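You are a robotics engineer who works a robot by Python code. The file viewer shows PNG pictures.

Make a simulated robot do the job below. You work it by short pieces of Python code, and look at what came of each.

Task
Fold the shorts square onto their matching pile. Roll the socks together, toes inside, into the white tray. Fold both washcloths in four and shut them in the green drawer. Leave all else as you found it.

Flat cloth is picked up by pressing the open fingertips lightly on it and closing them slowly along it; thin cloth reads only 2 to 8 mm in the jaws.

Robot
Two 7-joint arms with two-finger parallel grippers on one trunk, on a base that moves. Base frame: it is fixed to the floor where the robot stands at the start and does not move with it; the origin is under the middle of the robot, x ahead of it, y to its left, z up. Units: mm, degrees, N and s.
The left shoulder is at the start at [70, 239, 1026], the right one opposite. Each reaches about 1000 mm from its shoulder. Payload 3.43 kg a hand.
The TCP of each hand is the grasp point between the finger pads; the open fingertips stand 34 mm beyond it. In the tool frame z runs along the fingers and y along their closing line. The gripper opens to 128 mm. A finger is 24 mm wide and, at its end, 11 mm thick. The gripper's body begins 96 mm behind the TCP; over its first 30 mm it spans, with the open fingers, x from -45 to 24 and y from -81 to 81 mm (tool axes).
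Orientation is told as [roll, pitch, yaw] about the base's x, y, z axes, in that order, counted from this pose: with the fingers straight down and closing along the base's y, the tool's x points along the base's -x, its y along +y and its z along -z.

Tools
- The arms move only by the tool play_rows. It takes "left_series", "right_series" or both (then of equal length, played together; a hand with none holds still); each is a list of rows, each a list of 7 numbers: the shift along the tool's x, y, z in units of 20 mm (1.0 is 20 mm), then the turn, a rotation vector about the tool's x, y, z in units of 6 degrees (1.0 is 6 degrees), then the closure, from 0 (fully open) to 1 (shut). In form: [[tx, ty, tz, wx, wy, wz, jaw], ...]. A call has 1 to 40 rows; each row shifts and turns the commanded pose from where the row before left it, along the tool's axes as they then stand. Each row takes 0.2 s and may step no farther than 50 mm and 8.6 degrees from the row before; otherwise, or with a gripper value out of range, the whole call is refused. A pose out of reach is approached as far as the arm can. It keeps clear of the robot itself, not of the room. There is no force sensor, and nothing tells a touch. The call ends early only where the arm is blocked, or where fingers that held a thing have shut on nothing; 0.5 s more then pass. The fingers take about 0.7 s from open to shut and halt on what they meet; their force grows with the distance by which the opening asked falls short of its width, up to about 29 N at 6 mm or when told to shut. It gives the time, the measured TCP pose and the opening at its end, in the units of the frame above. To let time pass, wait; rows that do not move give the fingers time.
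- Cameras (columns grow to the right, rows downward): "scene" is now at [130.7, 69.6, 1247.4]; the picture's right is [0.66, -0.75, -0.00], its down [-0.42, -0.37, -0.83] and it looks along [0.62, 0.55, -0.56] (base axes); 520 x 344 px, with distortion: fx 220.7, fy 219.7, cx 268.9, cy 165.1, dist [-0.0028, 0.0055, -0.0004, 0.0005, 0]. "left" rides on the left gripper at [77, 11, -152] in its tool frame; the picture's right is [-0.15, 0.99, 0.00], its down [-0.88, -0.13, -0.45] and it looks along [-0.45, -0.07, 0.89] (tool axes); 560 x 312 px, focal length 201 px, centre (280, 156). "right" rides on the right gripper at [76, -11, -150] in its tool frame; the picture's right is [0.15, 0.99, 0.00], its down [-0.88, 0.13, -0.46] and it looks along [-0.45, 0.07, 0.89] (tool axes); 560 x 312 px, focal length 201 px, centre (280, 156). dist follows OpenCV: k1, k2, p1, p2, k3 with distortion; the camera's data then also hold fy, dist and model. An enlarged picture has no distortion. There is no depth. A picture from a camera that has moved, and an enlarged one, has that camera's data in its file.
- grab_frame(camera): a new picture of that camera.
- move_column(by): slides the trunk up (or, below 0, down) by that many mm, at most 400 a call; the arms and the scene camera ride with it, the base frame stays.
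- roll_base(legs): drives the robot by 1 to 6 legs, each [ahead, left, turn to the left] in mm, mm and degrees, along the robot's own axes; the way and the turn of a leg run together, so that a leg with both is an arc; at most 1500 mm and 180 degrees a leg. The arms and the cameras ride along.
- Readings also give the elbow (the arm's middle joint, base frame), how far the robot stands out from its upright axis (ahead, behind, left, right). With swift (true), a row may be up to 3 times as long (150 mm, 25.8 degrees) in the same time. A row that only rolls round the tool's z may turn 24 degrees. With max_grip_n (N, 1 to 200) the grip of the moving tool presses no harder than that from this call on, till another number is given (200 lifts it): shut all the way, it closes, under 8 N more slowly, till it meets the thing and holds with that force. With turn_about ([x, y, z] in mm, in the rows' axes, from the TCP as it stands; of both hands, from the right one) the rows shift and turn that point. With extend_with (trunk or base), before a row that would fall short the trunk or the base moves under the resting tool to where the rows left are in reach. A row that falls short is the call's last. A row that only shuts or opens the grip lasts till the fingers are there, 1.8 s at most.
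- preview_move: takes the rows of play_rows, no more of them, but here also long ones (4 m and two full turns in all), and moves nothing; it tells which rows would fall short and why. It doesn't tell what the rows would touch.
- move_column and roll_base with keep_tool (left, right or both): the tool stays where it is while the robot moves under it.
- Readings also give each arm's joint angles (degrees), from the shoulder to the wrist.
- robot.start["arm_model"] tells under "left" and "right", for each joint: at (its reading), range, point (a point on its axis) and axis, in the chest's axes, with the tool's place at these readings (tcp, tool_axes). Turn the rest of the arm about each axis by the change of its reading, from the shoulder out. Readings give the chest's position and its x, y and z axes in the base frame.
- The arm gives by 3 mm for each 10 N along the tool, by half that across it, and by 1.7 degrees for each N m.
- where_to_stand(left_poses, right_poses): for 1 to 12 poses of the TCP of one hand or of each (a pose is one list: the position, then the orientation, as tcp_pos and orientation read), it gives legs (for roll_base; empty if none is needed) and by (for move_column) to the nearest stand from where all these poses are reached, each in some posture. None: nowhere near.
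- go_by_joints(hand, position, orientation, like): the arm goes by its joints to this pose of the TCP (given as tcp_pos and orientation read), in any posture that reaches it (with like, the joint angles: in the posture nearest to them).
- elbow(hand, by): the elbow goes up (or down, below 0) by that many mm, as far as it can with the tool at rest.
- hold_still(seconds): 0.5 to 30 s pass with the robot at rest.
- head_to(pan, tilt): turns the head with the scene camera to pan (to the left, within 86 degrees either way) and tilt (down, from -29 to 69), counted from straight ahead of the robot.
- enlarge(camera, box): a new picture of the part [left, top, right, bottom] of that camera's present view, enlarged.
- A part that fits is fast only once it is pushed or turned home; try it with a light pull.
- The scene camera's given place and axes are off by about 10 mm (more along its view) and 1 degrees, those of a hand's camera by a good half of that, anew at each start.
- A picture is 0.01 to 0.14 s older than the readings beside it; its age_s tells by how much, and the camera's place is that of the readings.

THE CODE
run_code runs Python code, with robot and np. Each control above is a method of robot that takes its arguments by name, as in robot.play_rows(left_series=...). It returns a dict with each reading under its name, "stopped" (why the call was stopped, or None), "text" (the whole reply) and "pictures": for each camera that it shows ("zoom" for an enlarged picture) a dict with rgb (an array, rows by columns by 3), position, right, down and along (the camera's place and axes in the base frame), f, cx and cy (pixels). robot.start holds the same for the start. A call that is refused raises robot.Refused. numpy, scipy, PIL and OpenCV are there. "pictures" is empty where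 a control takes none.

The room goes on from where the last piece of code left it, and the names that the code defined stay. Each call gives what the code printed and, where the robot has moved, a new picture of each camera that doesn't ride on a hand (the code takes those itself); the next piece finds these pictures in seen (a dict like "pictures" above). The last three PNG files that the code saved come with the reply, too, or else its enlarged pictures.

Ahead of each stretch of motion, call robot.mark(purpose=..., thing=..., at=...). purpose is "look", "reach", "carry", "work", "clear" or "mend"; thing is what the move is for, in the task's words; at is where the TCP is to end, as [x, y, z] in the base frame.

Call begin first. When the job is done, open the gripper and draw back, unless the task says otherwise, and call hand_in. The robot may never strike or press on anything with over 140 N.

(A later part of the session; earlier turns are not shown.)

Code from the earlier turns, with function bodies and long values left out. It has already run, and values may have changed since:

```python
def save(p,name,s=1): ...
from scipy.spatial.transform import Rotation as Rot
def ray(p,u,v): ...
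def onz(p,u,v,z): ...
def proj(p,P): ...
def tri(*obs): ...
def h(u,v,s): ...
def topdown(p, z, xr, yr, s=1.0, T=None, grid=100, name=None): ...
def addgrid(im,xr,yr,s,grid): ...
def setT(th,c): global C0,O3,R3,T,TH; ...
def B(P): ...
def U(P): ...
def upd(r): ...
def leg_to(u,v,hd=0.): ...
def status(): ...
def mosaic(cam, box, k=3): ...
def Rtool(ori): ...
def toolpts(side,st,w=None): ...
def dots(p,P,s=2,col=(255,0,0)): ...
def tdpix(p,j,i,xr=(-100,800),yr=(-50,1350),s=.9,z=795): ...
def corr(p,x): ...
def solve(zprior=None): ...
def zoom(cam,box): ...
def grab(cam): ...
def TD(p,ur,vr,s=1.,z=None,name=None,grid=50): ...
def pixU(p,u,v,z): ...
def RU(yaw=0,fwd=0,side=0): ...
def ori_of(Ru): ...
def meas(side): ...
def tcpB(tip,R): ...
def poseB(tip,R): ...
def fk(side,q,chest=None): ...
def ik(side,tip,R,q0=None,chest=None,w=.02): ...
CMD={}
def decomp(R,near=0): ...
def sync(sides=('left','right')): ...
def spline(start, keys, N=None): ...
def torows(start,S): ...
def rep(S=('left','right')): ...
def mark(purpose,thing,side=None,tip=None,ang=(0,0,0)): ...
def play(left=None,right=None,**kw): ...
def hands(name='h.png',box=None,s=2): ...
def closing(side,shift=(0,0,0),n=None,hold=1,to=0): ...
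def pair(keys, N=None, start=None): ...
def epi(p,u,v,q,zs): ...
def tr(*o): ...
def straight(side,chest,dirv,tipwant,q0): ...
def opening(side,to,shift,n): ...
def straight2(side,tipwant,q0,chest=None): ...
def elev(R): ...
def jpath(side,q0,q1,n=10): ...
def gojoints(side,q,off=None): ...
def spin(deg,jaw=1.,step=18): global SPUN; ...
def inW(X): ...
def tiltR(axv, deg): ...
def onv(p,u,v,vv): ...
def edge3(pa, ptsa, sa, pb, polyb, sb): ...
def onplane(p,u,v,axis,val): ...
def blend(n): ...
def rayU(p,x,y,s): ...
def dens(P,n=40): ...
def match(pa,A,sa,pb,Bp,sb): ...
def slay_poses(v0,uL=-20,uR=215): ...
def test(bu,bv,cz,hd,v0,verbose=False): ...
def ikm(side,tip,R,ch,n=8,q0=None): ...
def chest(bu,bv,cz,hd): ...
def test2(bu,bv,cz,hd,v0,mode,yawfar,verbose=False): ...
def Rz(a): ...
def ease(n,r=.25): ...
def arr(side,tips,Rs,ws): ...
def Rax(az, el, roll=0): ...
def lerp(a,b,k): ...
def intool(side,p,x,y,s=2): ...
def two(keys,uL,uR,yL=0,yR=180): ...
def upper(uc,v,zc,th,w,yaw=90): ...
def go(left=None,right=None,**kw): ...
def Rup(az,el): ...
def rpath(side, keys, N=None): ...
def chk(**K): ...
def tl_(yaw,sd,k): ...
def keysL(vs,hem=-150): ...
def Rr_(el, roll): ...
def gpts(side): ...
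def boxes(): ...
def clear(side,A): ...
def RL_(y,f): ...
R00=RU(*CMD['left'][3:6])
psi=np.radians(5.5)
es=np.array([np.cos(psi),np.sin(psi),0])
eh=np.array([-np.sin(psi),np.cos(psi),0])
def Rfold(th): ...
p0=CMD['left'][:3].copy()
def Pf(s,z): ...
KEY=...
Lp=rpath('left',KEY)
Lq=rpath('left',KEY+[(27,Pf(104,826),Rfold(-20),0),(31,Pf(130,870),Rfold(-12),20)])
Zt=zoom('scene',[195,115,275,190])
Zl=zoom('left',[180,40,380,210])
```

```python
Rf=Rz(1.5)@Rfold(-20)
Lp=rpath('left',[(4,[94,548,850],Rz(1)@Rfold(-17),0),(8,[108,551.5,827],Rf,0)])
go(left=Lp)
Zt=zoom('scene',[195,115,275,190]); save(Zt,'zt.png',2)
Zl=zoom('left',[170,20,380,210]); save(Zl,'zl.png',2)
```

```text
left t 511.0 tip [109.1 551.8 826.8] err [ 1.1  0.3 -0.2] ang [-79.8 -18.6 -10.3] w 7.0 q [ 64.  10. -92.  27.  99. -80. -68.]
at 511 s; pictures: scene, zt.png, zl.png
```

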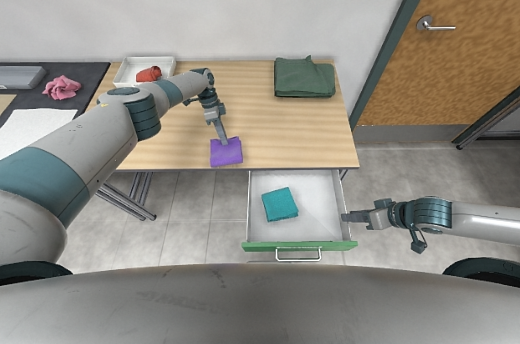

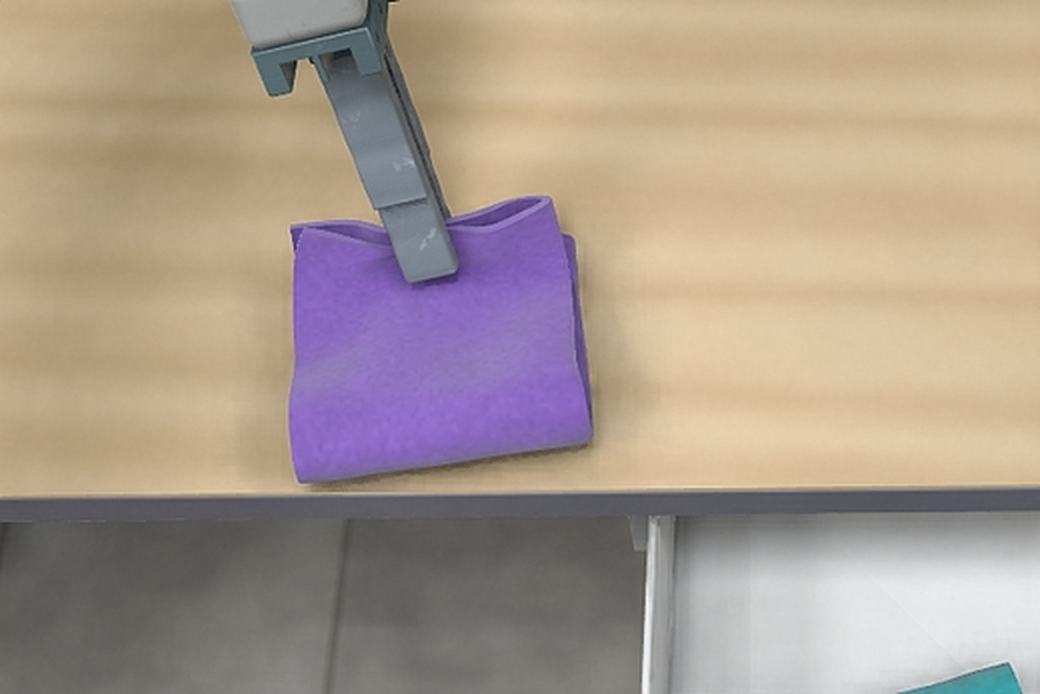

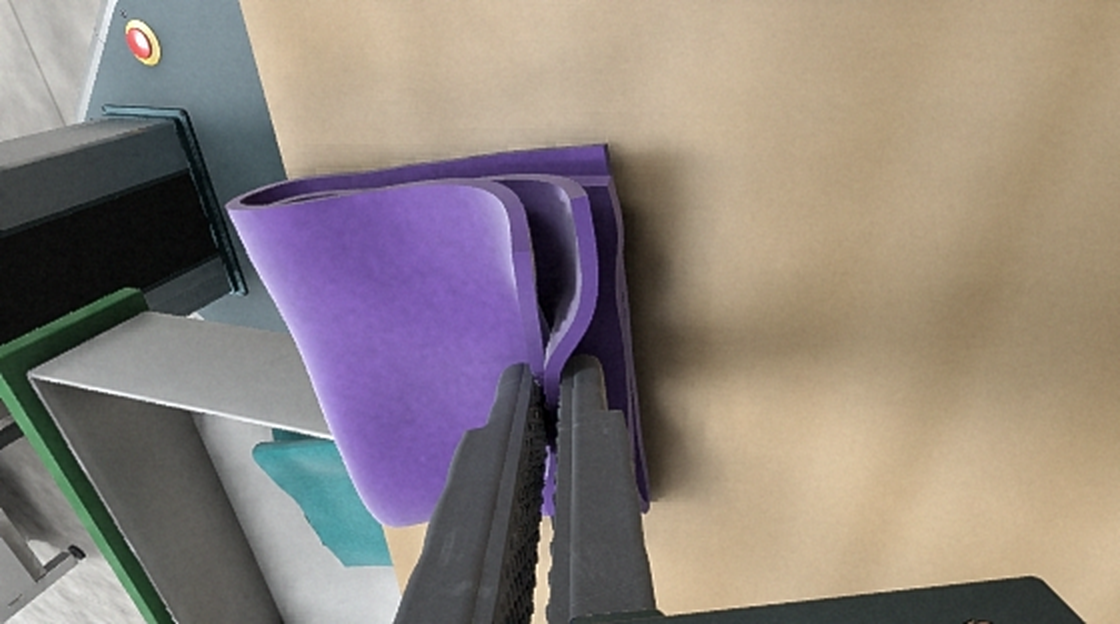

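```python
print(onplane(Zl,607/2,145/2,2,805),onplane(Zl,625/2,300/2,2,810),onplane(Zl,648/2,510/2,2,818))
Lp=rpath('left',[(3,[111,552,829],Rf,22),(8,[122,556,872],Rz(1.5)@Rfold(-12),30),(12,[95,550,900],Rz(3)@RU(-90,8,0),60)])
mark('clear','purple washcloth',tip=Lp[-1][:3],ang=Lp[-1][3:6])
go(left=Lp)
Zt=zoom('scene',[195,115,275,190]); save(Zt,'zt.png',2)
Zl=zoom('left',[170,40,380,230]); save(Zl,'zl.png',2)
```

```text
[119.7 620.3 805. ] [127.  578.1 810. ] [139.1 503.1 818. ]
left t 514.8 tip [ 95.7 549.9 899.9] err [ 0.7 -0.1 -0.1] ang [-86.7   8.    0.2] w 60.4 q [  75.   30. -105.   88.   69.  -64.  -22.]
at 515 s; pictures: scene, zt.png, zl.png
```

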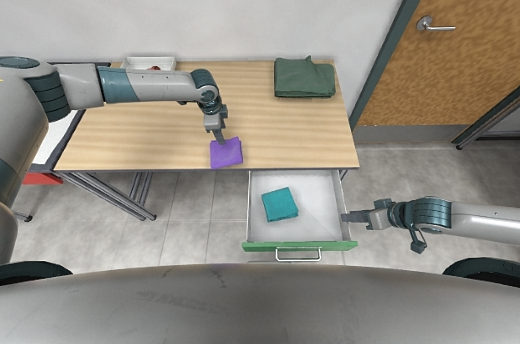

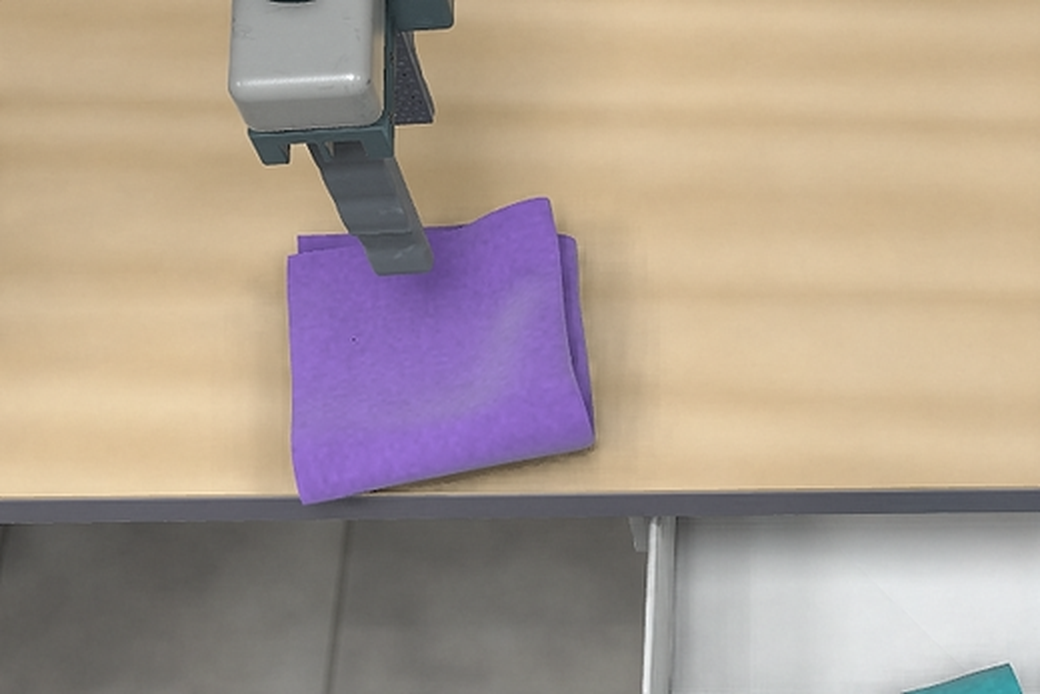

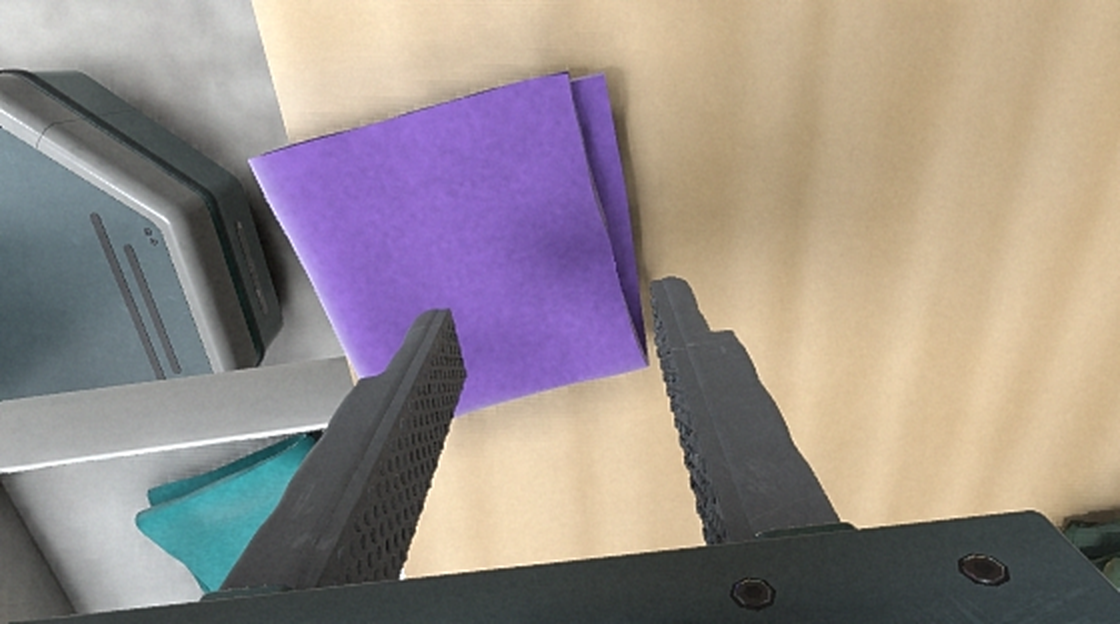

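```python
def upL(uc,v,zc,th,w,az=5):
    R=Rz(az)@RU(-90,th,0);c=R[:,1]*np.sign(R[2,1]);return np.array([uc,v,zc])-c*w/2,R,w
Lp=rpath('left',[(7,*upL(70,545,905,42,100)),(12,*upL(55,544,850,54,104)),(16,*upL(54,543,815,55,104)),(17,*upL(54,543,815,55,104)),(21,*upL(37,541.5,815,59,104))])
chk(left=Lp);clear('left',Lp)
low=np.array([c[:3]-RU(*c[3:6])[:,1]*np.sign(RU(*c[3:6])[2,1])*c[6]/2 for c in Lp]);print(np.round(low))
```

```text
left 21 17.3 6.5
every row is in reach
left {'front': (100, 20), 'wallR': (399, 20), 'wallL': (26, 20), 'top': (1, 18), 'floor': (101, 20), 'handle': (188, 20)}
[[ 61. 548. 894.]
 [ 51. 547. 889.]
 [ 37. 545. 881.]
 [ 23. 543. 871.]
 [ 10. 541. 860.]
 [  0. 539. 848.]
 [ -4. 539. 838.]
 [ -5. 539. 827.]
 [ -6. 539. 811.]
 [ -6. 539. 795.]
 [ -6. 539. 779.]
 [ -6. 539. 766.]
 [ -6. 538. 754.]
 [ -6. 538. 743.]
 [ -5. 538. 733.]
 [ -5. 538. 730.]
 [ -5. 538. 730.]
 [ -7. 538. 729.]
 [-11. 537. 728.]
 [-15. 537. 726.]
 [-16. 537. 726.]]
at 515 s; pictures: scene
```

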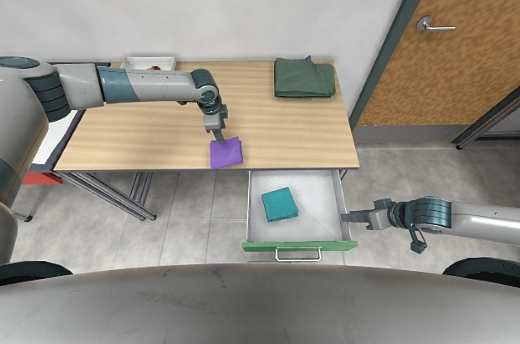

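```python
Lp=rpath('left',[(7,*upL(70,545,910,42,114)),(12,*upL(55,544,850,54,114)),(16,*upL(54,543,816,55,114)),(17,*upL(54,543,816,55,114)),(21,*upL(37,541.5,816,59,114))])
mark('reach','purple washcloth',tip=[-4,538,812],ang=(-90,80,0))
go(left=Lp)
Zt=zoom('scene',[195,115,275,190]); save(Zt,'zt.png',2)
Zl=zoom('left',[210,20,400,190]); save(Zl,'zl.png',2)
```

```text
left t 519.5 tip [  7.9 539.  767.2] err [0.1 0.  0.1] ang [-79.9  58.7   8.4] w 114.8 q [  44.   26. -117.   92.  -23.  -80.   36.]
at 520 s; pictures: scene, zt.png, zl.png
```

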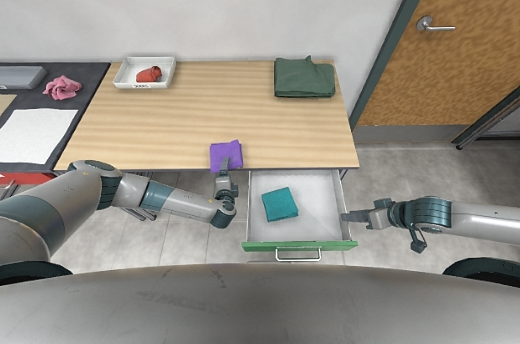

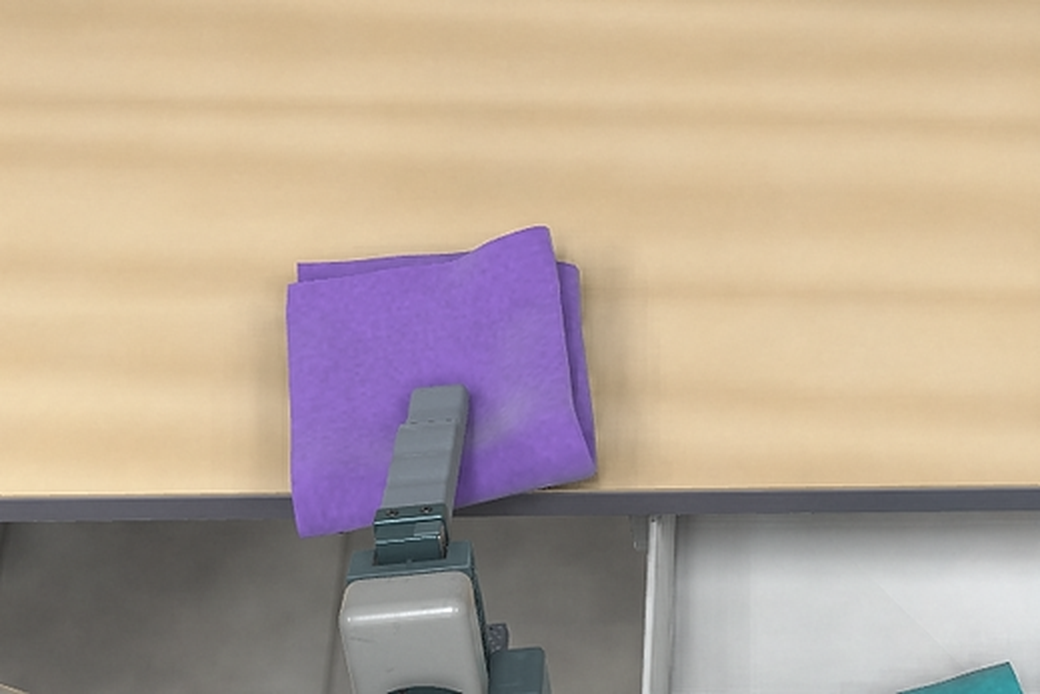

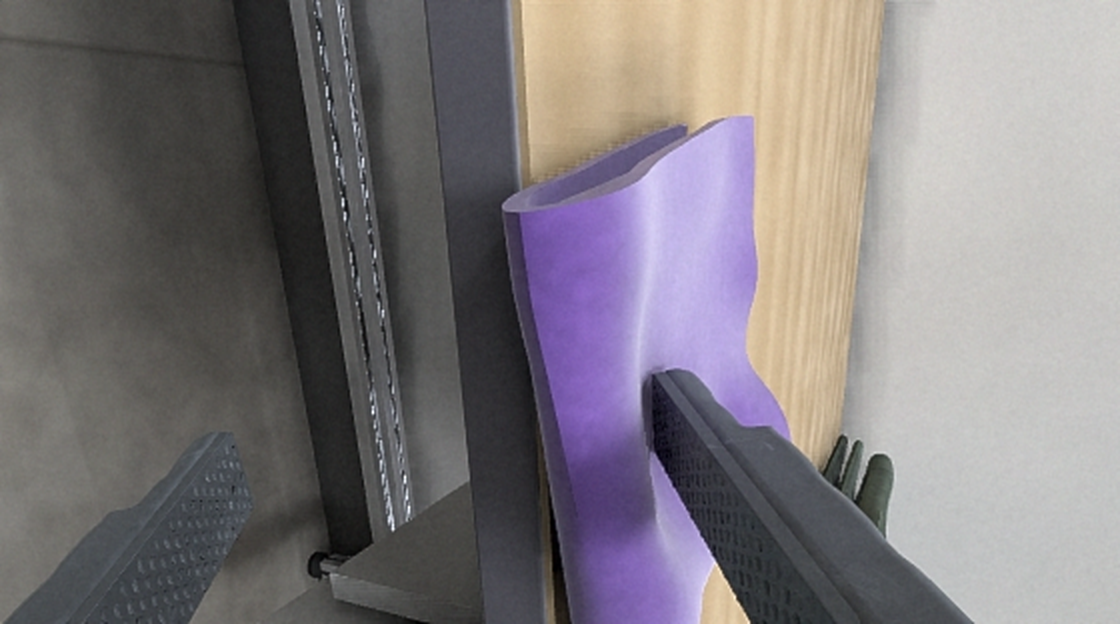

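```python
Rg=Rz(5)@RU(-90,82,0)
Lp=rpath('left',[(8,*upL(3,538.5,815.5,76,84)),(12,*upL(-1,538,815,82,40)),(16,np.array([-4,538,807]),Rg,0),(19,np.array([-4,538,807]),Rg,0)])
chk(left=Lp);clear('left',Lp)
low=np.array([c[:3]-RU(*c[3:6])[:,1]*np.sign(RU(*c[3:6])[2,1])*c[6]/2 for c in Lp]);print(np.round(low[:,[0,2]]).tolist())
```

```text
left 19 5.5 2.8
every row is in reach
left {'front': (30, 10), 'wallR': (393, 10), 'wallL': (19, 5), 'top': (10, 0), 'floor': (61, 8), 'handle': (157, 10)}
[[-22.0, 718.0], [-21.0, 719.0], [-21.0, 720.0], [-21.0, 721.0], [-21.0, 724.0], [-20.0, 726.0], [-19.0, 730.0], [-17.0, 734.0], [-15.0, 741.0], [-11.0, 752.0], [-8.0, 765.0], [-7.0, 775.0], [-6.0, 785.0], [-5.0, 796.0], [-4.0, 804.0], [-4.0, 807.0], [-4.0, 807.0], [-4.0, 807.0], [-4.0, 807.0]]
at 520 s; pictures: scene
```

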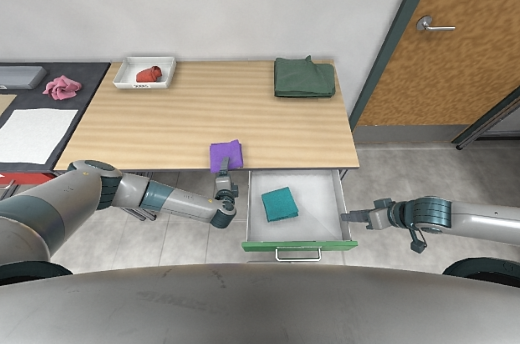

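```python
go(left=Lp)
Zt=zoom('scene',[195,120,275,195]); save(Zt,'zt.png',2)
Zl=zoom('left',[190,20,380,200]); save(Zl,'zl.png',2)
```

```text
left t 523.4 tip [ -4.3 537.8 807.5] err [-0.3 -0.2  0.5] ang [-56.8  80.8  32.9] w 13.3 q [  39.   22. -121.   83.  -44.  -96.   43.]
at 523 s; pictures: scene, zt.png, zl.png
```

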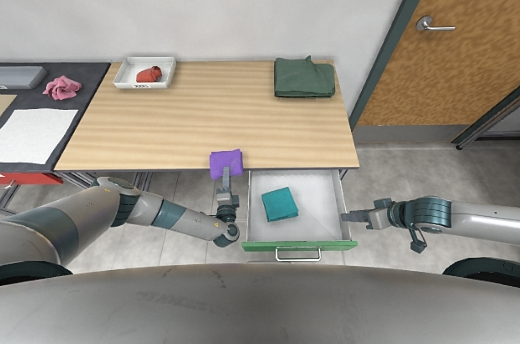

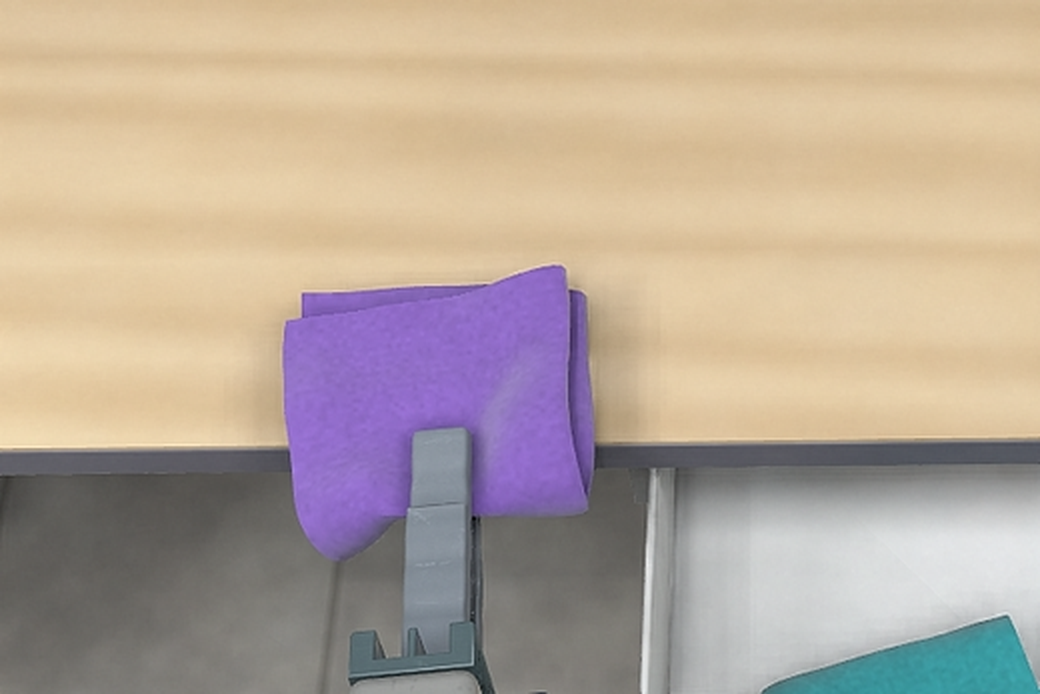

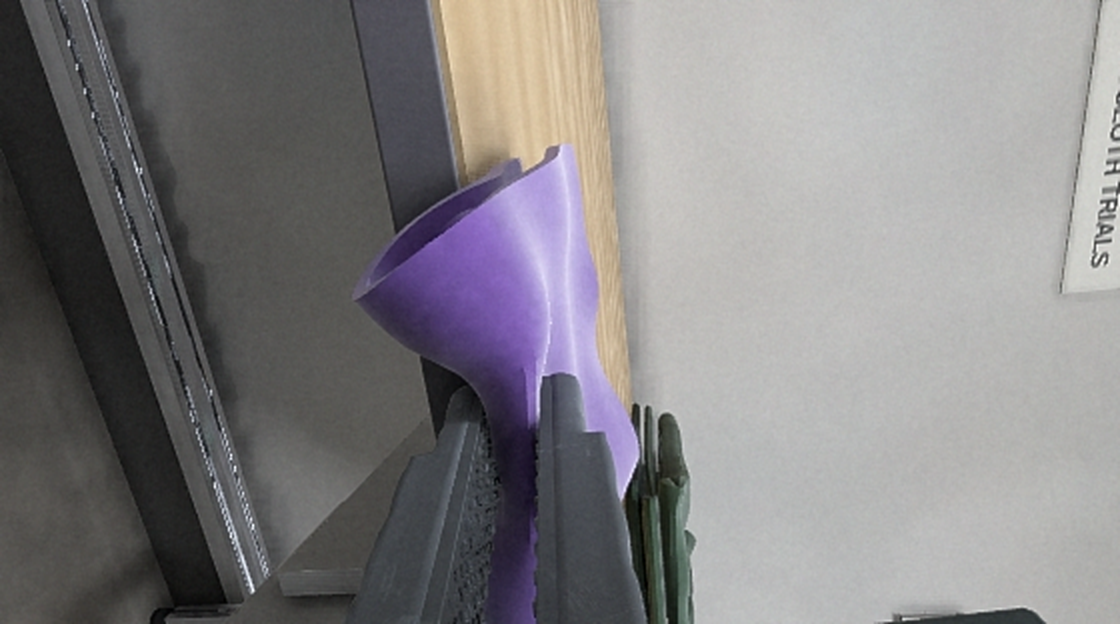

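```python
mark('carry','purple washcloth',tip=[-85,165,690],ang=(-90,48,0))
Lp=rpath('left',[(4,[-8,537,850],Rz(5)@RU(-90,72,0),0),(9,[-75,520,890],Rz(0)@RU(-90,52,0),0)])
go(left=Lp)
upd(robot.roll_base(legs=[leg_to(-559,175,0)]));sync();status();print(CMD)
Zt=zoom('scene',[150,130,290,260]); save(Zt,'zt.png',2)
Zl=zoom('left',[190,20,380,200]); save(Zl,'zl.png',2)
```

```text
left t 525.7 tip [-74.4 520.2 890.3] err [0.6 0.2 0.3] ang [-89.8  52.3   0.1] w 12.9 q [  50.   33. -117.  124.  -16.  -95.   22.]
t 528.2 base uv [-560.   175.7] hd 0.0 chest z 1415.8 head [0.1, 59.9] out [500.0, 300.0, 530.0, 710.0]
left [-101.2  314.8  911.9] ori [ 52.1  -0.1 -90. ] w 12.9 q [  50.6   33.4 -117.2  124.5  -16.   -94.6   22.4] elbow [-209.3  626.8 1167. ]
right [-225.3 -110.6  879.5] ori [ 20.2 -21.6  12.7] w 30.4 q [ 26.7  71.9 -84.2 126.4  28.3 -32.9  57.3] elbow [-415.9 -459.8 1271. ]
{'left': array([-74.4, 314.8, 891. , -90. ,  52.1,  -0.1,   0. ]), 'right': array([-216.4,  -96.6,  849.8,   20. ,   15.1,   25.3,   30. ])}
at 529 s; pictures: scene, zt.png, zl.png
```

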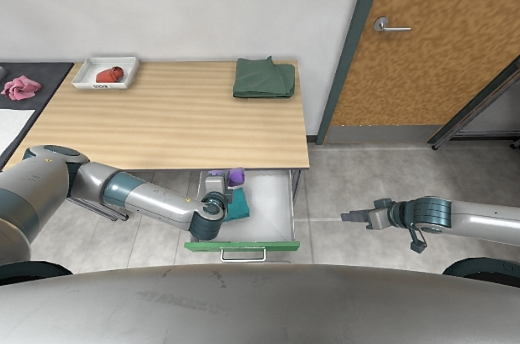

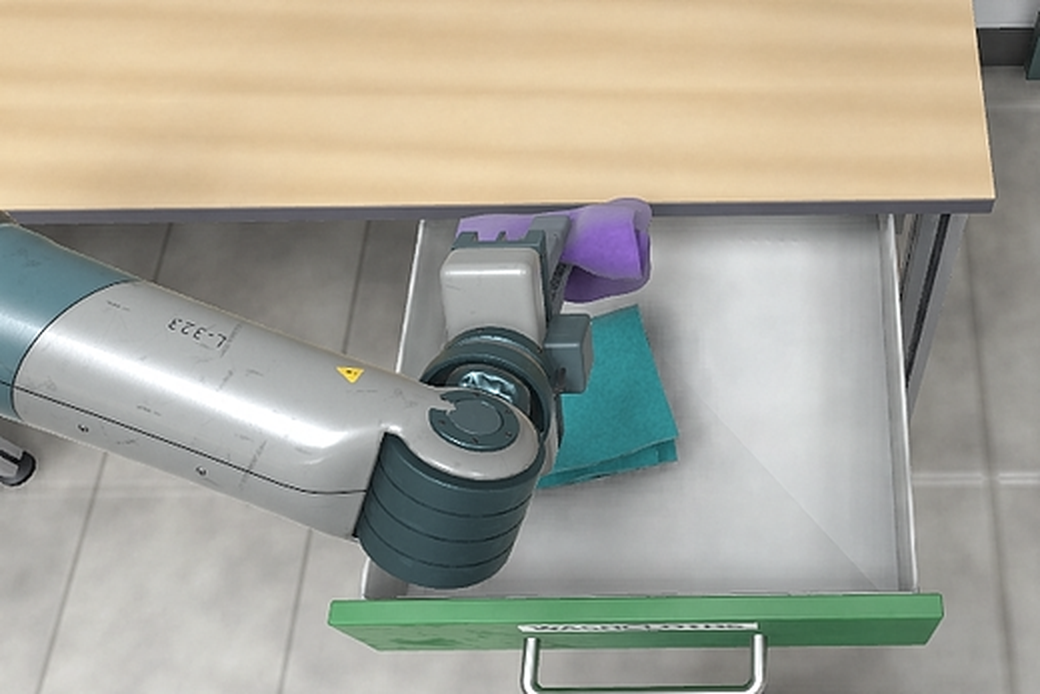

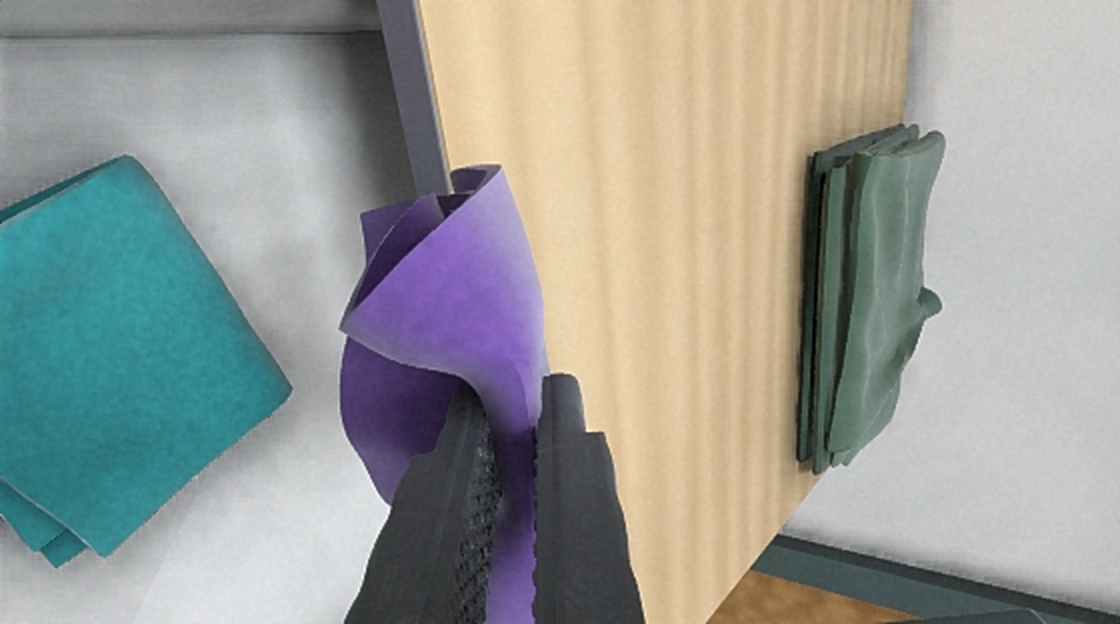

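```python
tip=meas('left')[0]
for nm,q in [('L1',(362,212)),('L2',(437,196)),('L3',(453,172)),('L4',(500,166)),('foldcorner',(341,328))]:
    print(nm,[np.round(onplane(Zl,q[0]/2,q[1]/2,1,vv)-tip).tolist() for vv in (370,380,390)])
Zt=zoom('scene',[205,158,255,198]); save(Zt,'zt.png',2)
Zr=zoom('right',[290,130,400,230]); save(Zr,'zr.png',2)
```

```text
L1 [[47.0, 55.0, -115.0], [-32.0, 65.0, -11.0], [-112.0, 75.0, 93.0]]
L2 [[82.0, 55.0, -107.0], [-12.0, 65.0, -7.0], [-106.0, 75.0, 94.0]]
L3 [[214.0, 55.0, -228.0], [65.0, 65.0, -77.0], [-85.0, 75.0, 75.0]]
L4 [[221.0, 55.0, -193.0], [69.0, 65.0, -56.0], [-83.0, 75.0, 80.0]]
foldcorner [[-82.0, 55.0, 42.0], [-107.0, 65.0, 80.0], [-132.0, 75.0, 118.0]]
at 529 s; pictures: zt.png, zr.png
```

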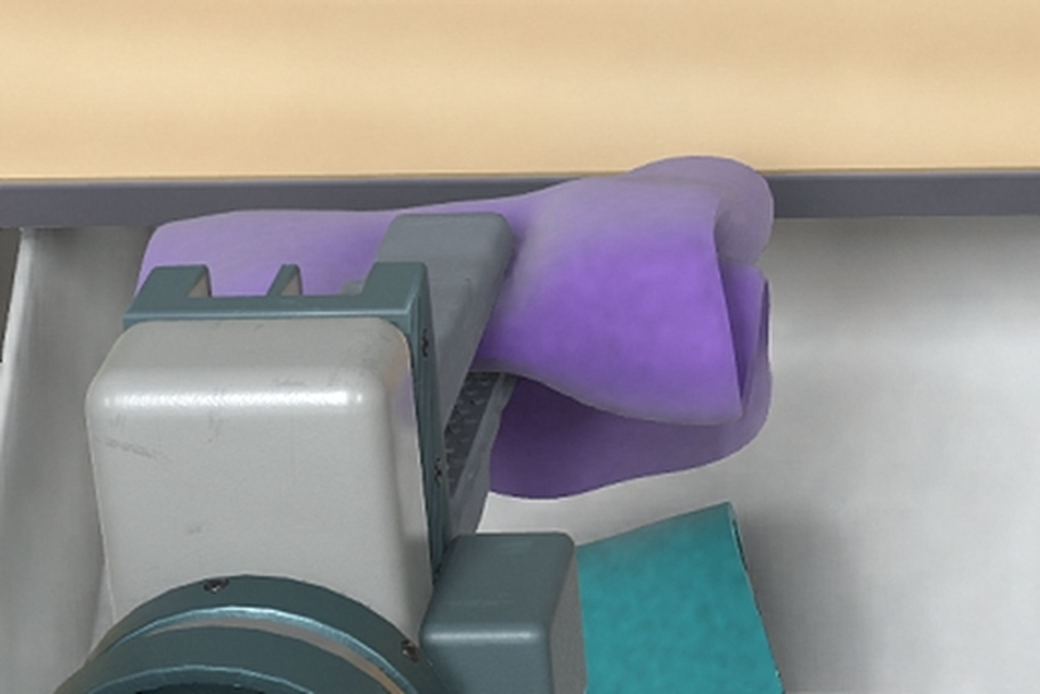

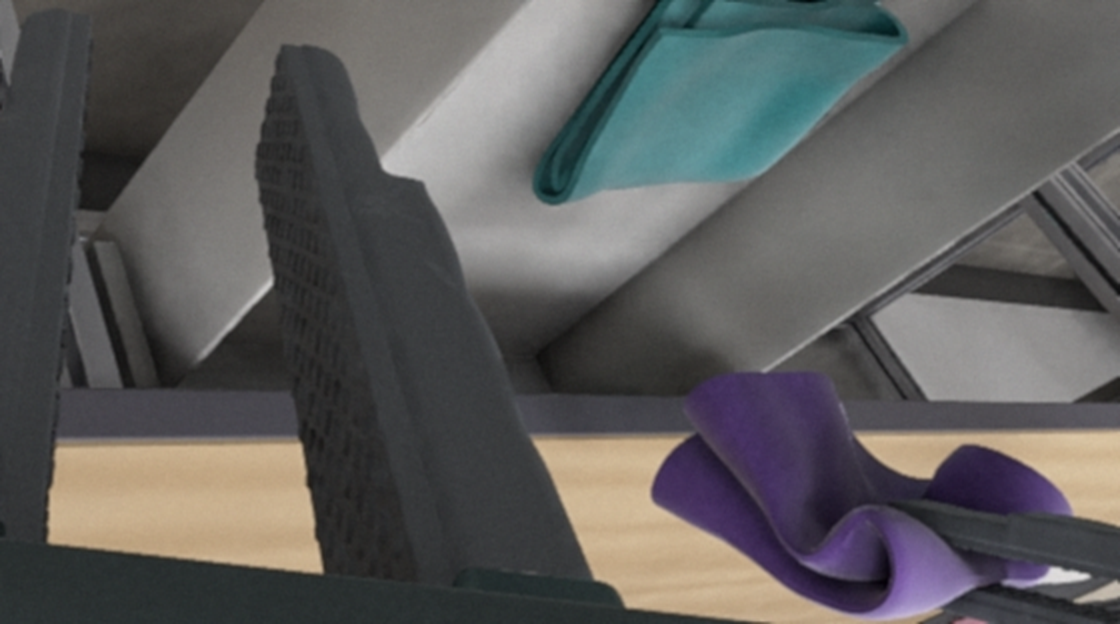

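```python
for a,b in [((540,497),(825,375)),((640,478),(760,373)),((755,435),(700,385)),((745,168),(655,490))]:
    X,e=tr((Zt,*a,2),(Zr,*b,2));print(np.round(X-tip),e)
X,e=tr((Zr,825,375,2),(Zl,341,400,2));print(np.round(X-tip),e)
```

```text
[-18.  -5. -70.] [0.1, 0.1]
[ -7. -26. -79.] [2.4, 2.4]
[  4. -52. -80.] [3.0, 3.0]
[ 55. -48. -55.] [1.3, 1.3]
[-14.   2. -72.] [0.1, 0.1]
at 529 s; pictures: none, as the robot has not moved
```

```python
def RF(f): return RU(-90,f,0)
Lp=rpath('left',[(7,[-88,168,850],RF(52),0),(12,[-80,160,768],RF(55),0),(17,[-32,160,753],RF(60),0),(20,[-46,160,742],RF(58),0),(23,[-72,160,731],RF(50),0),(27,[-105,160,710],RF(40),0),(32,[-130,160,684],RF(32),0)])
chk(left=Lp);clear('left',Lp)
```

```text
left 32 31.4 3.0
every row is in reach
left {'front': (5, 31), 'wallR': (36, 31), 'wallL': (188, 0), 'top': (50, 16), 'floor': (33, 31), 'handle': (46, 31)}
at 529 s; pictures: scene
```

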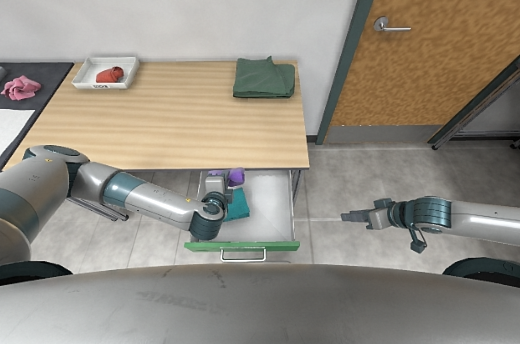

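```python
Lp=rpath('left',[(7,[-88,168,850],RF(52),0),(12,[-80,160,768],RF(55),0),(17,[-30,160,753],RF(60),0),(20,[-45,160,742],RF(58),0),(25,[-80,160,727],RF(49),0)])
if clear('left',Lp)>=10:
    go(left=Lp)
    Zt=zoom('scene',[225,150,305,225]); save(Zt,'zt.png',2)
    Zl=zoom('left',[190,20,380,200]); save(Zl,'zl.png',2)
    Zr=zoom('right',[270,110,370,200]); save(Zr,'zr.png',2)
```

```text
left {'front': (19, 23), 'wallR': (36, 24), 'wallL': (188, 0), 'top': (48, 16), 'floor': (67, 24), 'handle': (70, 24)}
left t 534.0 tip [-80.3 161.4 727.4] err [-0.3  1.4  0.4] ang [-90.   49.1   0.2] w 12.9 q [  38.    9. -115.   86.  -14.  -83.   27.]
at 534 s; pictures: scene, zt.png, zl.png, zr.png
```

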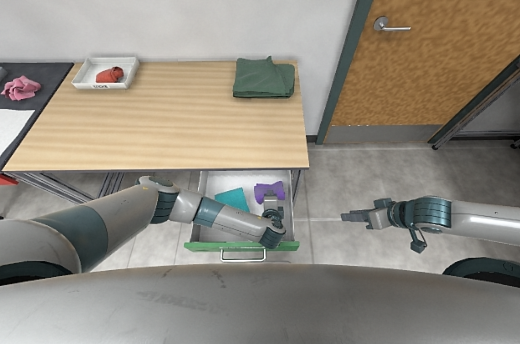

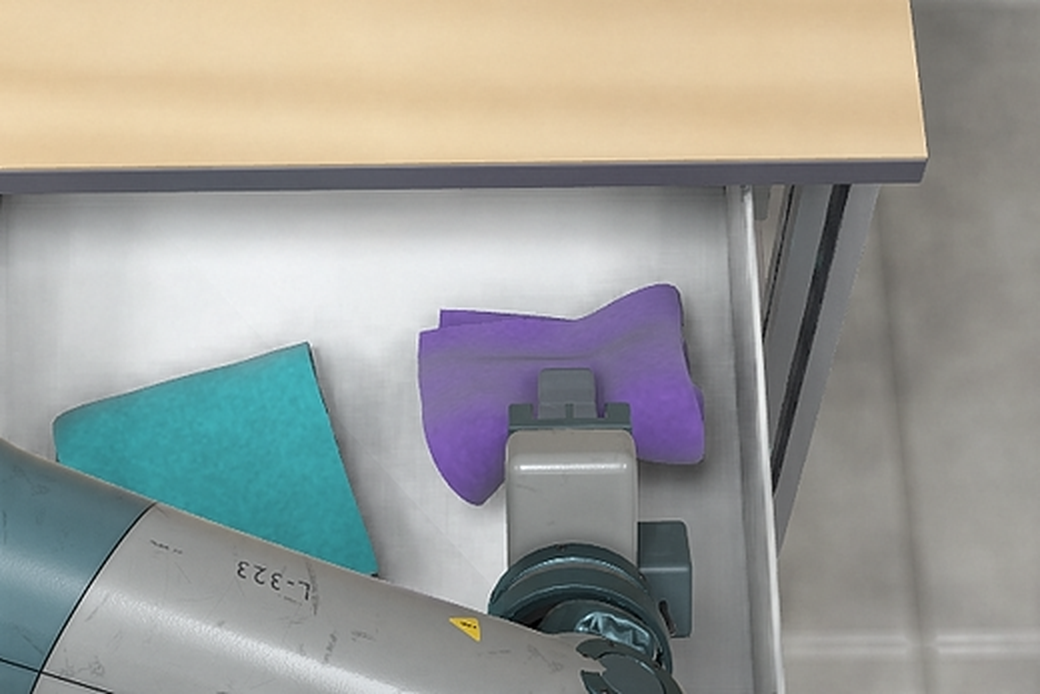

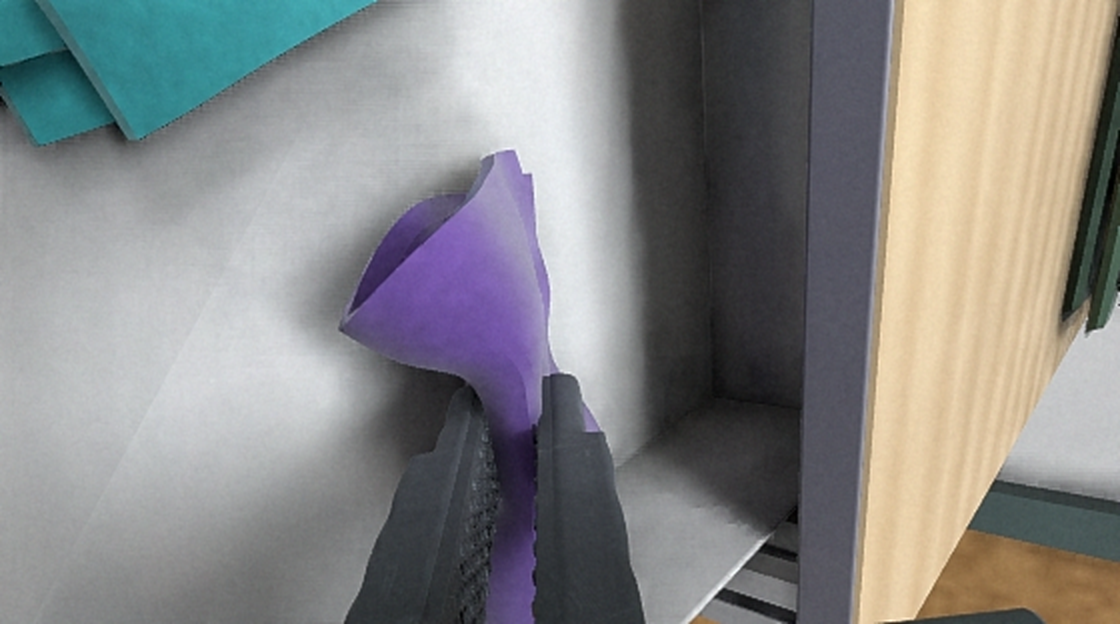

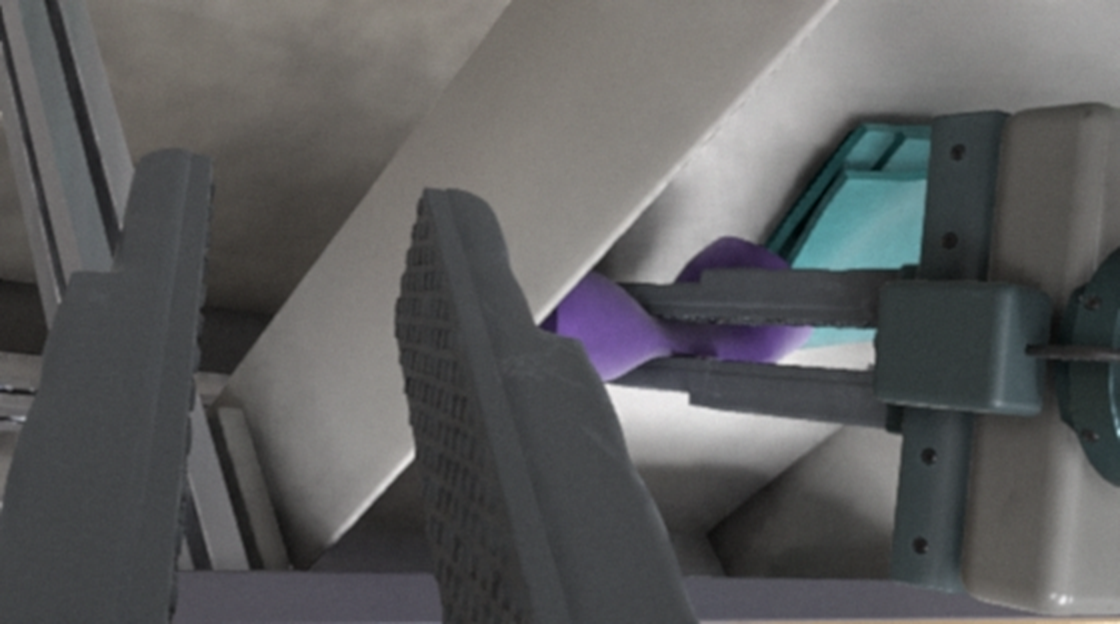

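```python
def lowL(Q,th,w):
    R=RF(th);c=R[:,1]*np.sign(R[2,1]);return np.array(Q,float)+c*w/2,R,w
Lp=rpath('left',[(3,[-97,160,708],RF(45),0),(7,[-112,160,685],RF(40),0)])
if clear('left',Lp)>=10:
    go(left=Lp)
    Zl=zoom('left',[170,20,400,220]); save(Zl,'zl0.png',2)
    CMD['left'][6]=13
    Lp=rpath('left',[(5,*lowL([-118,160,680],40,62)),(11,*lowL([-160,160,683],31,72)),(17,*lowL([-190,163,760],24,72))])
    if clear('left',Lp)>=10:
        mark('clear','purple washcloth',tip=Lp[-1][:3],ang=Lp[-1][3:6])
        go(left=Lp)
        Zt=zoom('scene',[225,150,305,225]); save(Zt,'zt.png',2)
        Zl=zoom('left',[170,20,400,220]); save(Zl,'zl.png',2)
```

```text
left {'front': (4, 6), 'wallR': (36, 6), 'wallL': (194, 6), 'top': (97, 0), 'floor': (30, 6), 'handle': (40, 6)}
at 534 s; pictures: none, as the robot has not moved
```

```python
Lp=rpath('left',[(3,[-96,160,708],RF(42),0),(7,[-111,160,685],RF(34),0)])
if clear('left',Lp)>=10:
    go(left=Lp)
    Zl=zoom('left',[170,20,400,220]); save(Zl,'zl0.png',2)
    CMD['left'][6]=13
    Lp=rpath('left',[(5,*lowL([-117,160,681],35,62)),(11,*lowL([-155,160,684],26,76)),(17,*lowL([-178,163,760],20,76))])
    if clear('left',Lp)>=10:
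        mark('clear','purple washcloth',tip=Lp[-1][:3],ang=Lp[-1][3:6])
        go(left=Lp)
        Zt=zoom('scene',[225,150,305,225]); save(Zt,'zt.png',2)
        Zl=zoom('left',[170,20,400,220]); save(Zl,'zl.png',2)
```

```text
left {'front': (13, 5), 'wallR': (36, 6), 'wallL': (197, 6), 'top': (96, 0), 'floor': (33, 6), 'handle': (55, 6)}
left t 536.0 tip [-109.8  160.7  686.6] err [1.2 0.7 1.6] ang [-90.   34.4   0. ] w 13.3 q [  38.   10. -112.   85.   -0.  -75.   22.]
left {'front': (15, 0), 'wallR': (36, 4), 'wallL': (197, 0), 'top': (104, 4), 'floor': (34, 0), 'handle': (57, 0)}
left t 539.9 tip [-142.8  163.7  772.9] err [-0.5  0.7 -0.1] ang [-89.8  20.   -0. ] w 75.8 q [  46.   14. -107.  104.   21.  -84.   16.]
at 540 s; pictures: scene, zl0.png, zt.png, zl.png
```

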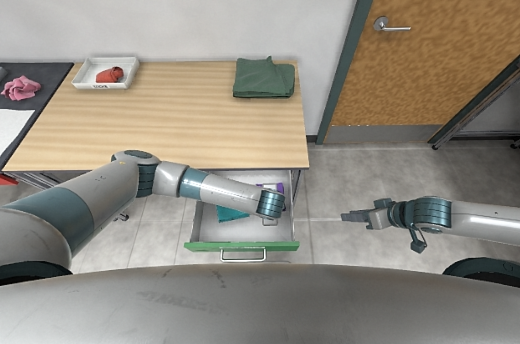

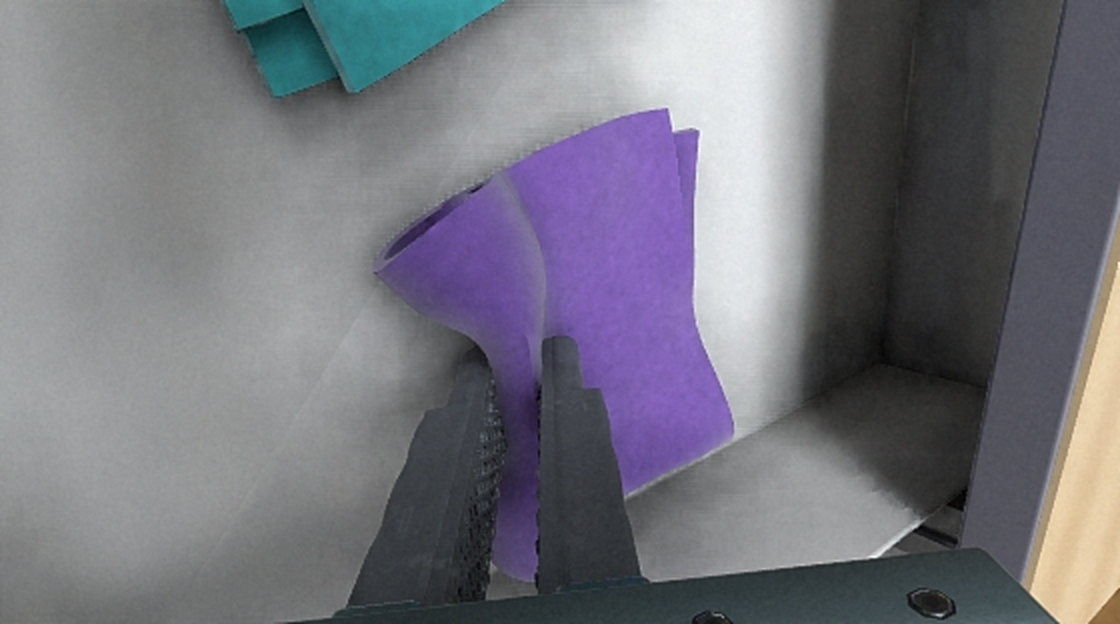

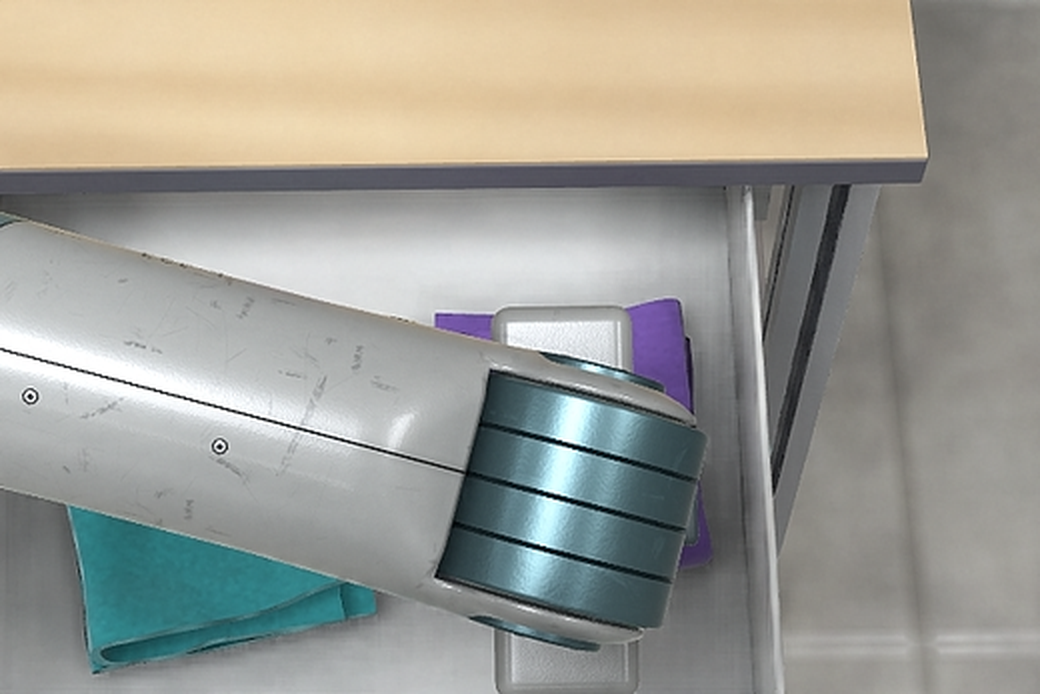

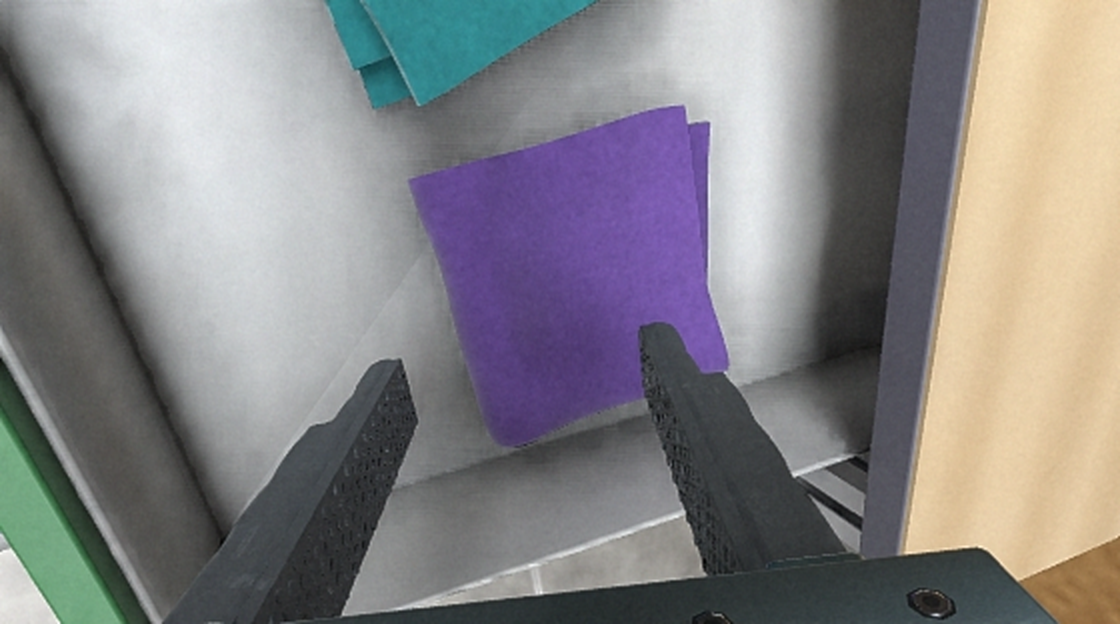

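```python
Rh=RU(-90,28,0)
Lp=rpath('left',[(5,[-215,205,838],RF(22),45),(11,[-345,260,815],RF(26),30),(15,[-348,266,735],Rh,30),(19,[-326,266,694],Rh,30),(22,[-326,266,694],Rh,0),(23,[-326,266,694],Rh,0)])
chk(left=Lp);clear('left',Lp[:15]);print(np.round(Lp[:16,[0,2]]).tolist())
S_=grab('scene');print(onplane(S_,243,259.5,2,706))
```

```text
left 23 31.2 0.7
every row is in reach
left {'front': (52, 14), 'wallR': (87, 0), 'wallL': (179, 14), 'top': (143, 0), 'floor': (114, 14), 'handle': (55, 14)}
[[-147.0, 780.0], [-160.0, 796.0], [-177.0, 815.0], [-196.0, 831.0], [-215.0, 838.0], [-236.0, 837.0], [-263.0, 835.0], [-292.0, 832.0], [-318.0, 827.0], [-337.0, 821.0], [-345.0, 815.0], [-346.0, 801.0], [-347.0, 778.0], [-348.0, 754.0], [-348.0, 735.0], [-345.0, 721.0]]
[-335.6  264.7  706. ]
at 540 s; pictures: scene
```

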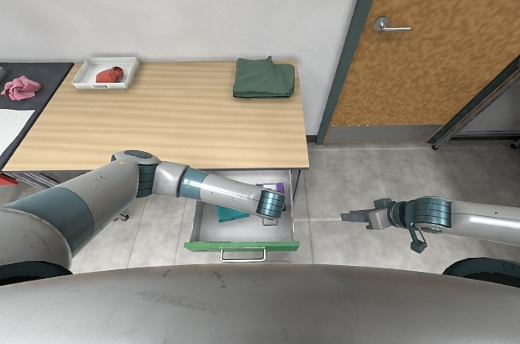

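```python
mark('reach','green drawer',tip=Lp[-1][:3],ang=Lp[-1][3:6])
go(left=Lp)
Zd=zoom('scene',[190,162,305,250]); save(Zd,'zd.png',2)
Zl=zoom('left',[300,60,520,280]); save(Zl,'zl.png',2)
Zr=zoom('right',[270,100,380,200]); save(Zr,'zr.png',2)
```

```text
left t 545.4 tip [-326.9  267.1  693.6] err [-0.9  1.1 -0.4] ang [-89.8  28.1   0.1] w 11.7 q [  28.   22. -124.  108.  -12.  -90.   32.]
at 545 s; pictures: scene, zd.png, zl.png, zr.png
```

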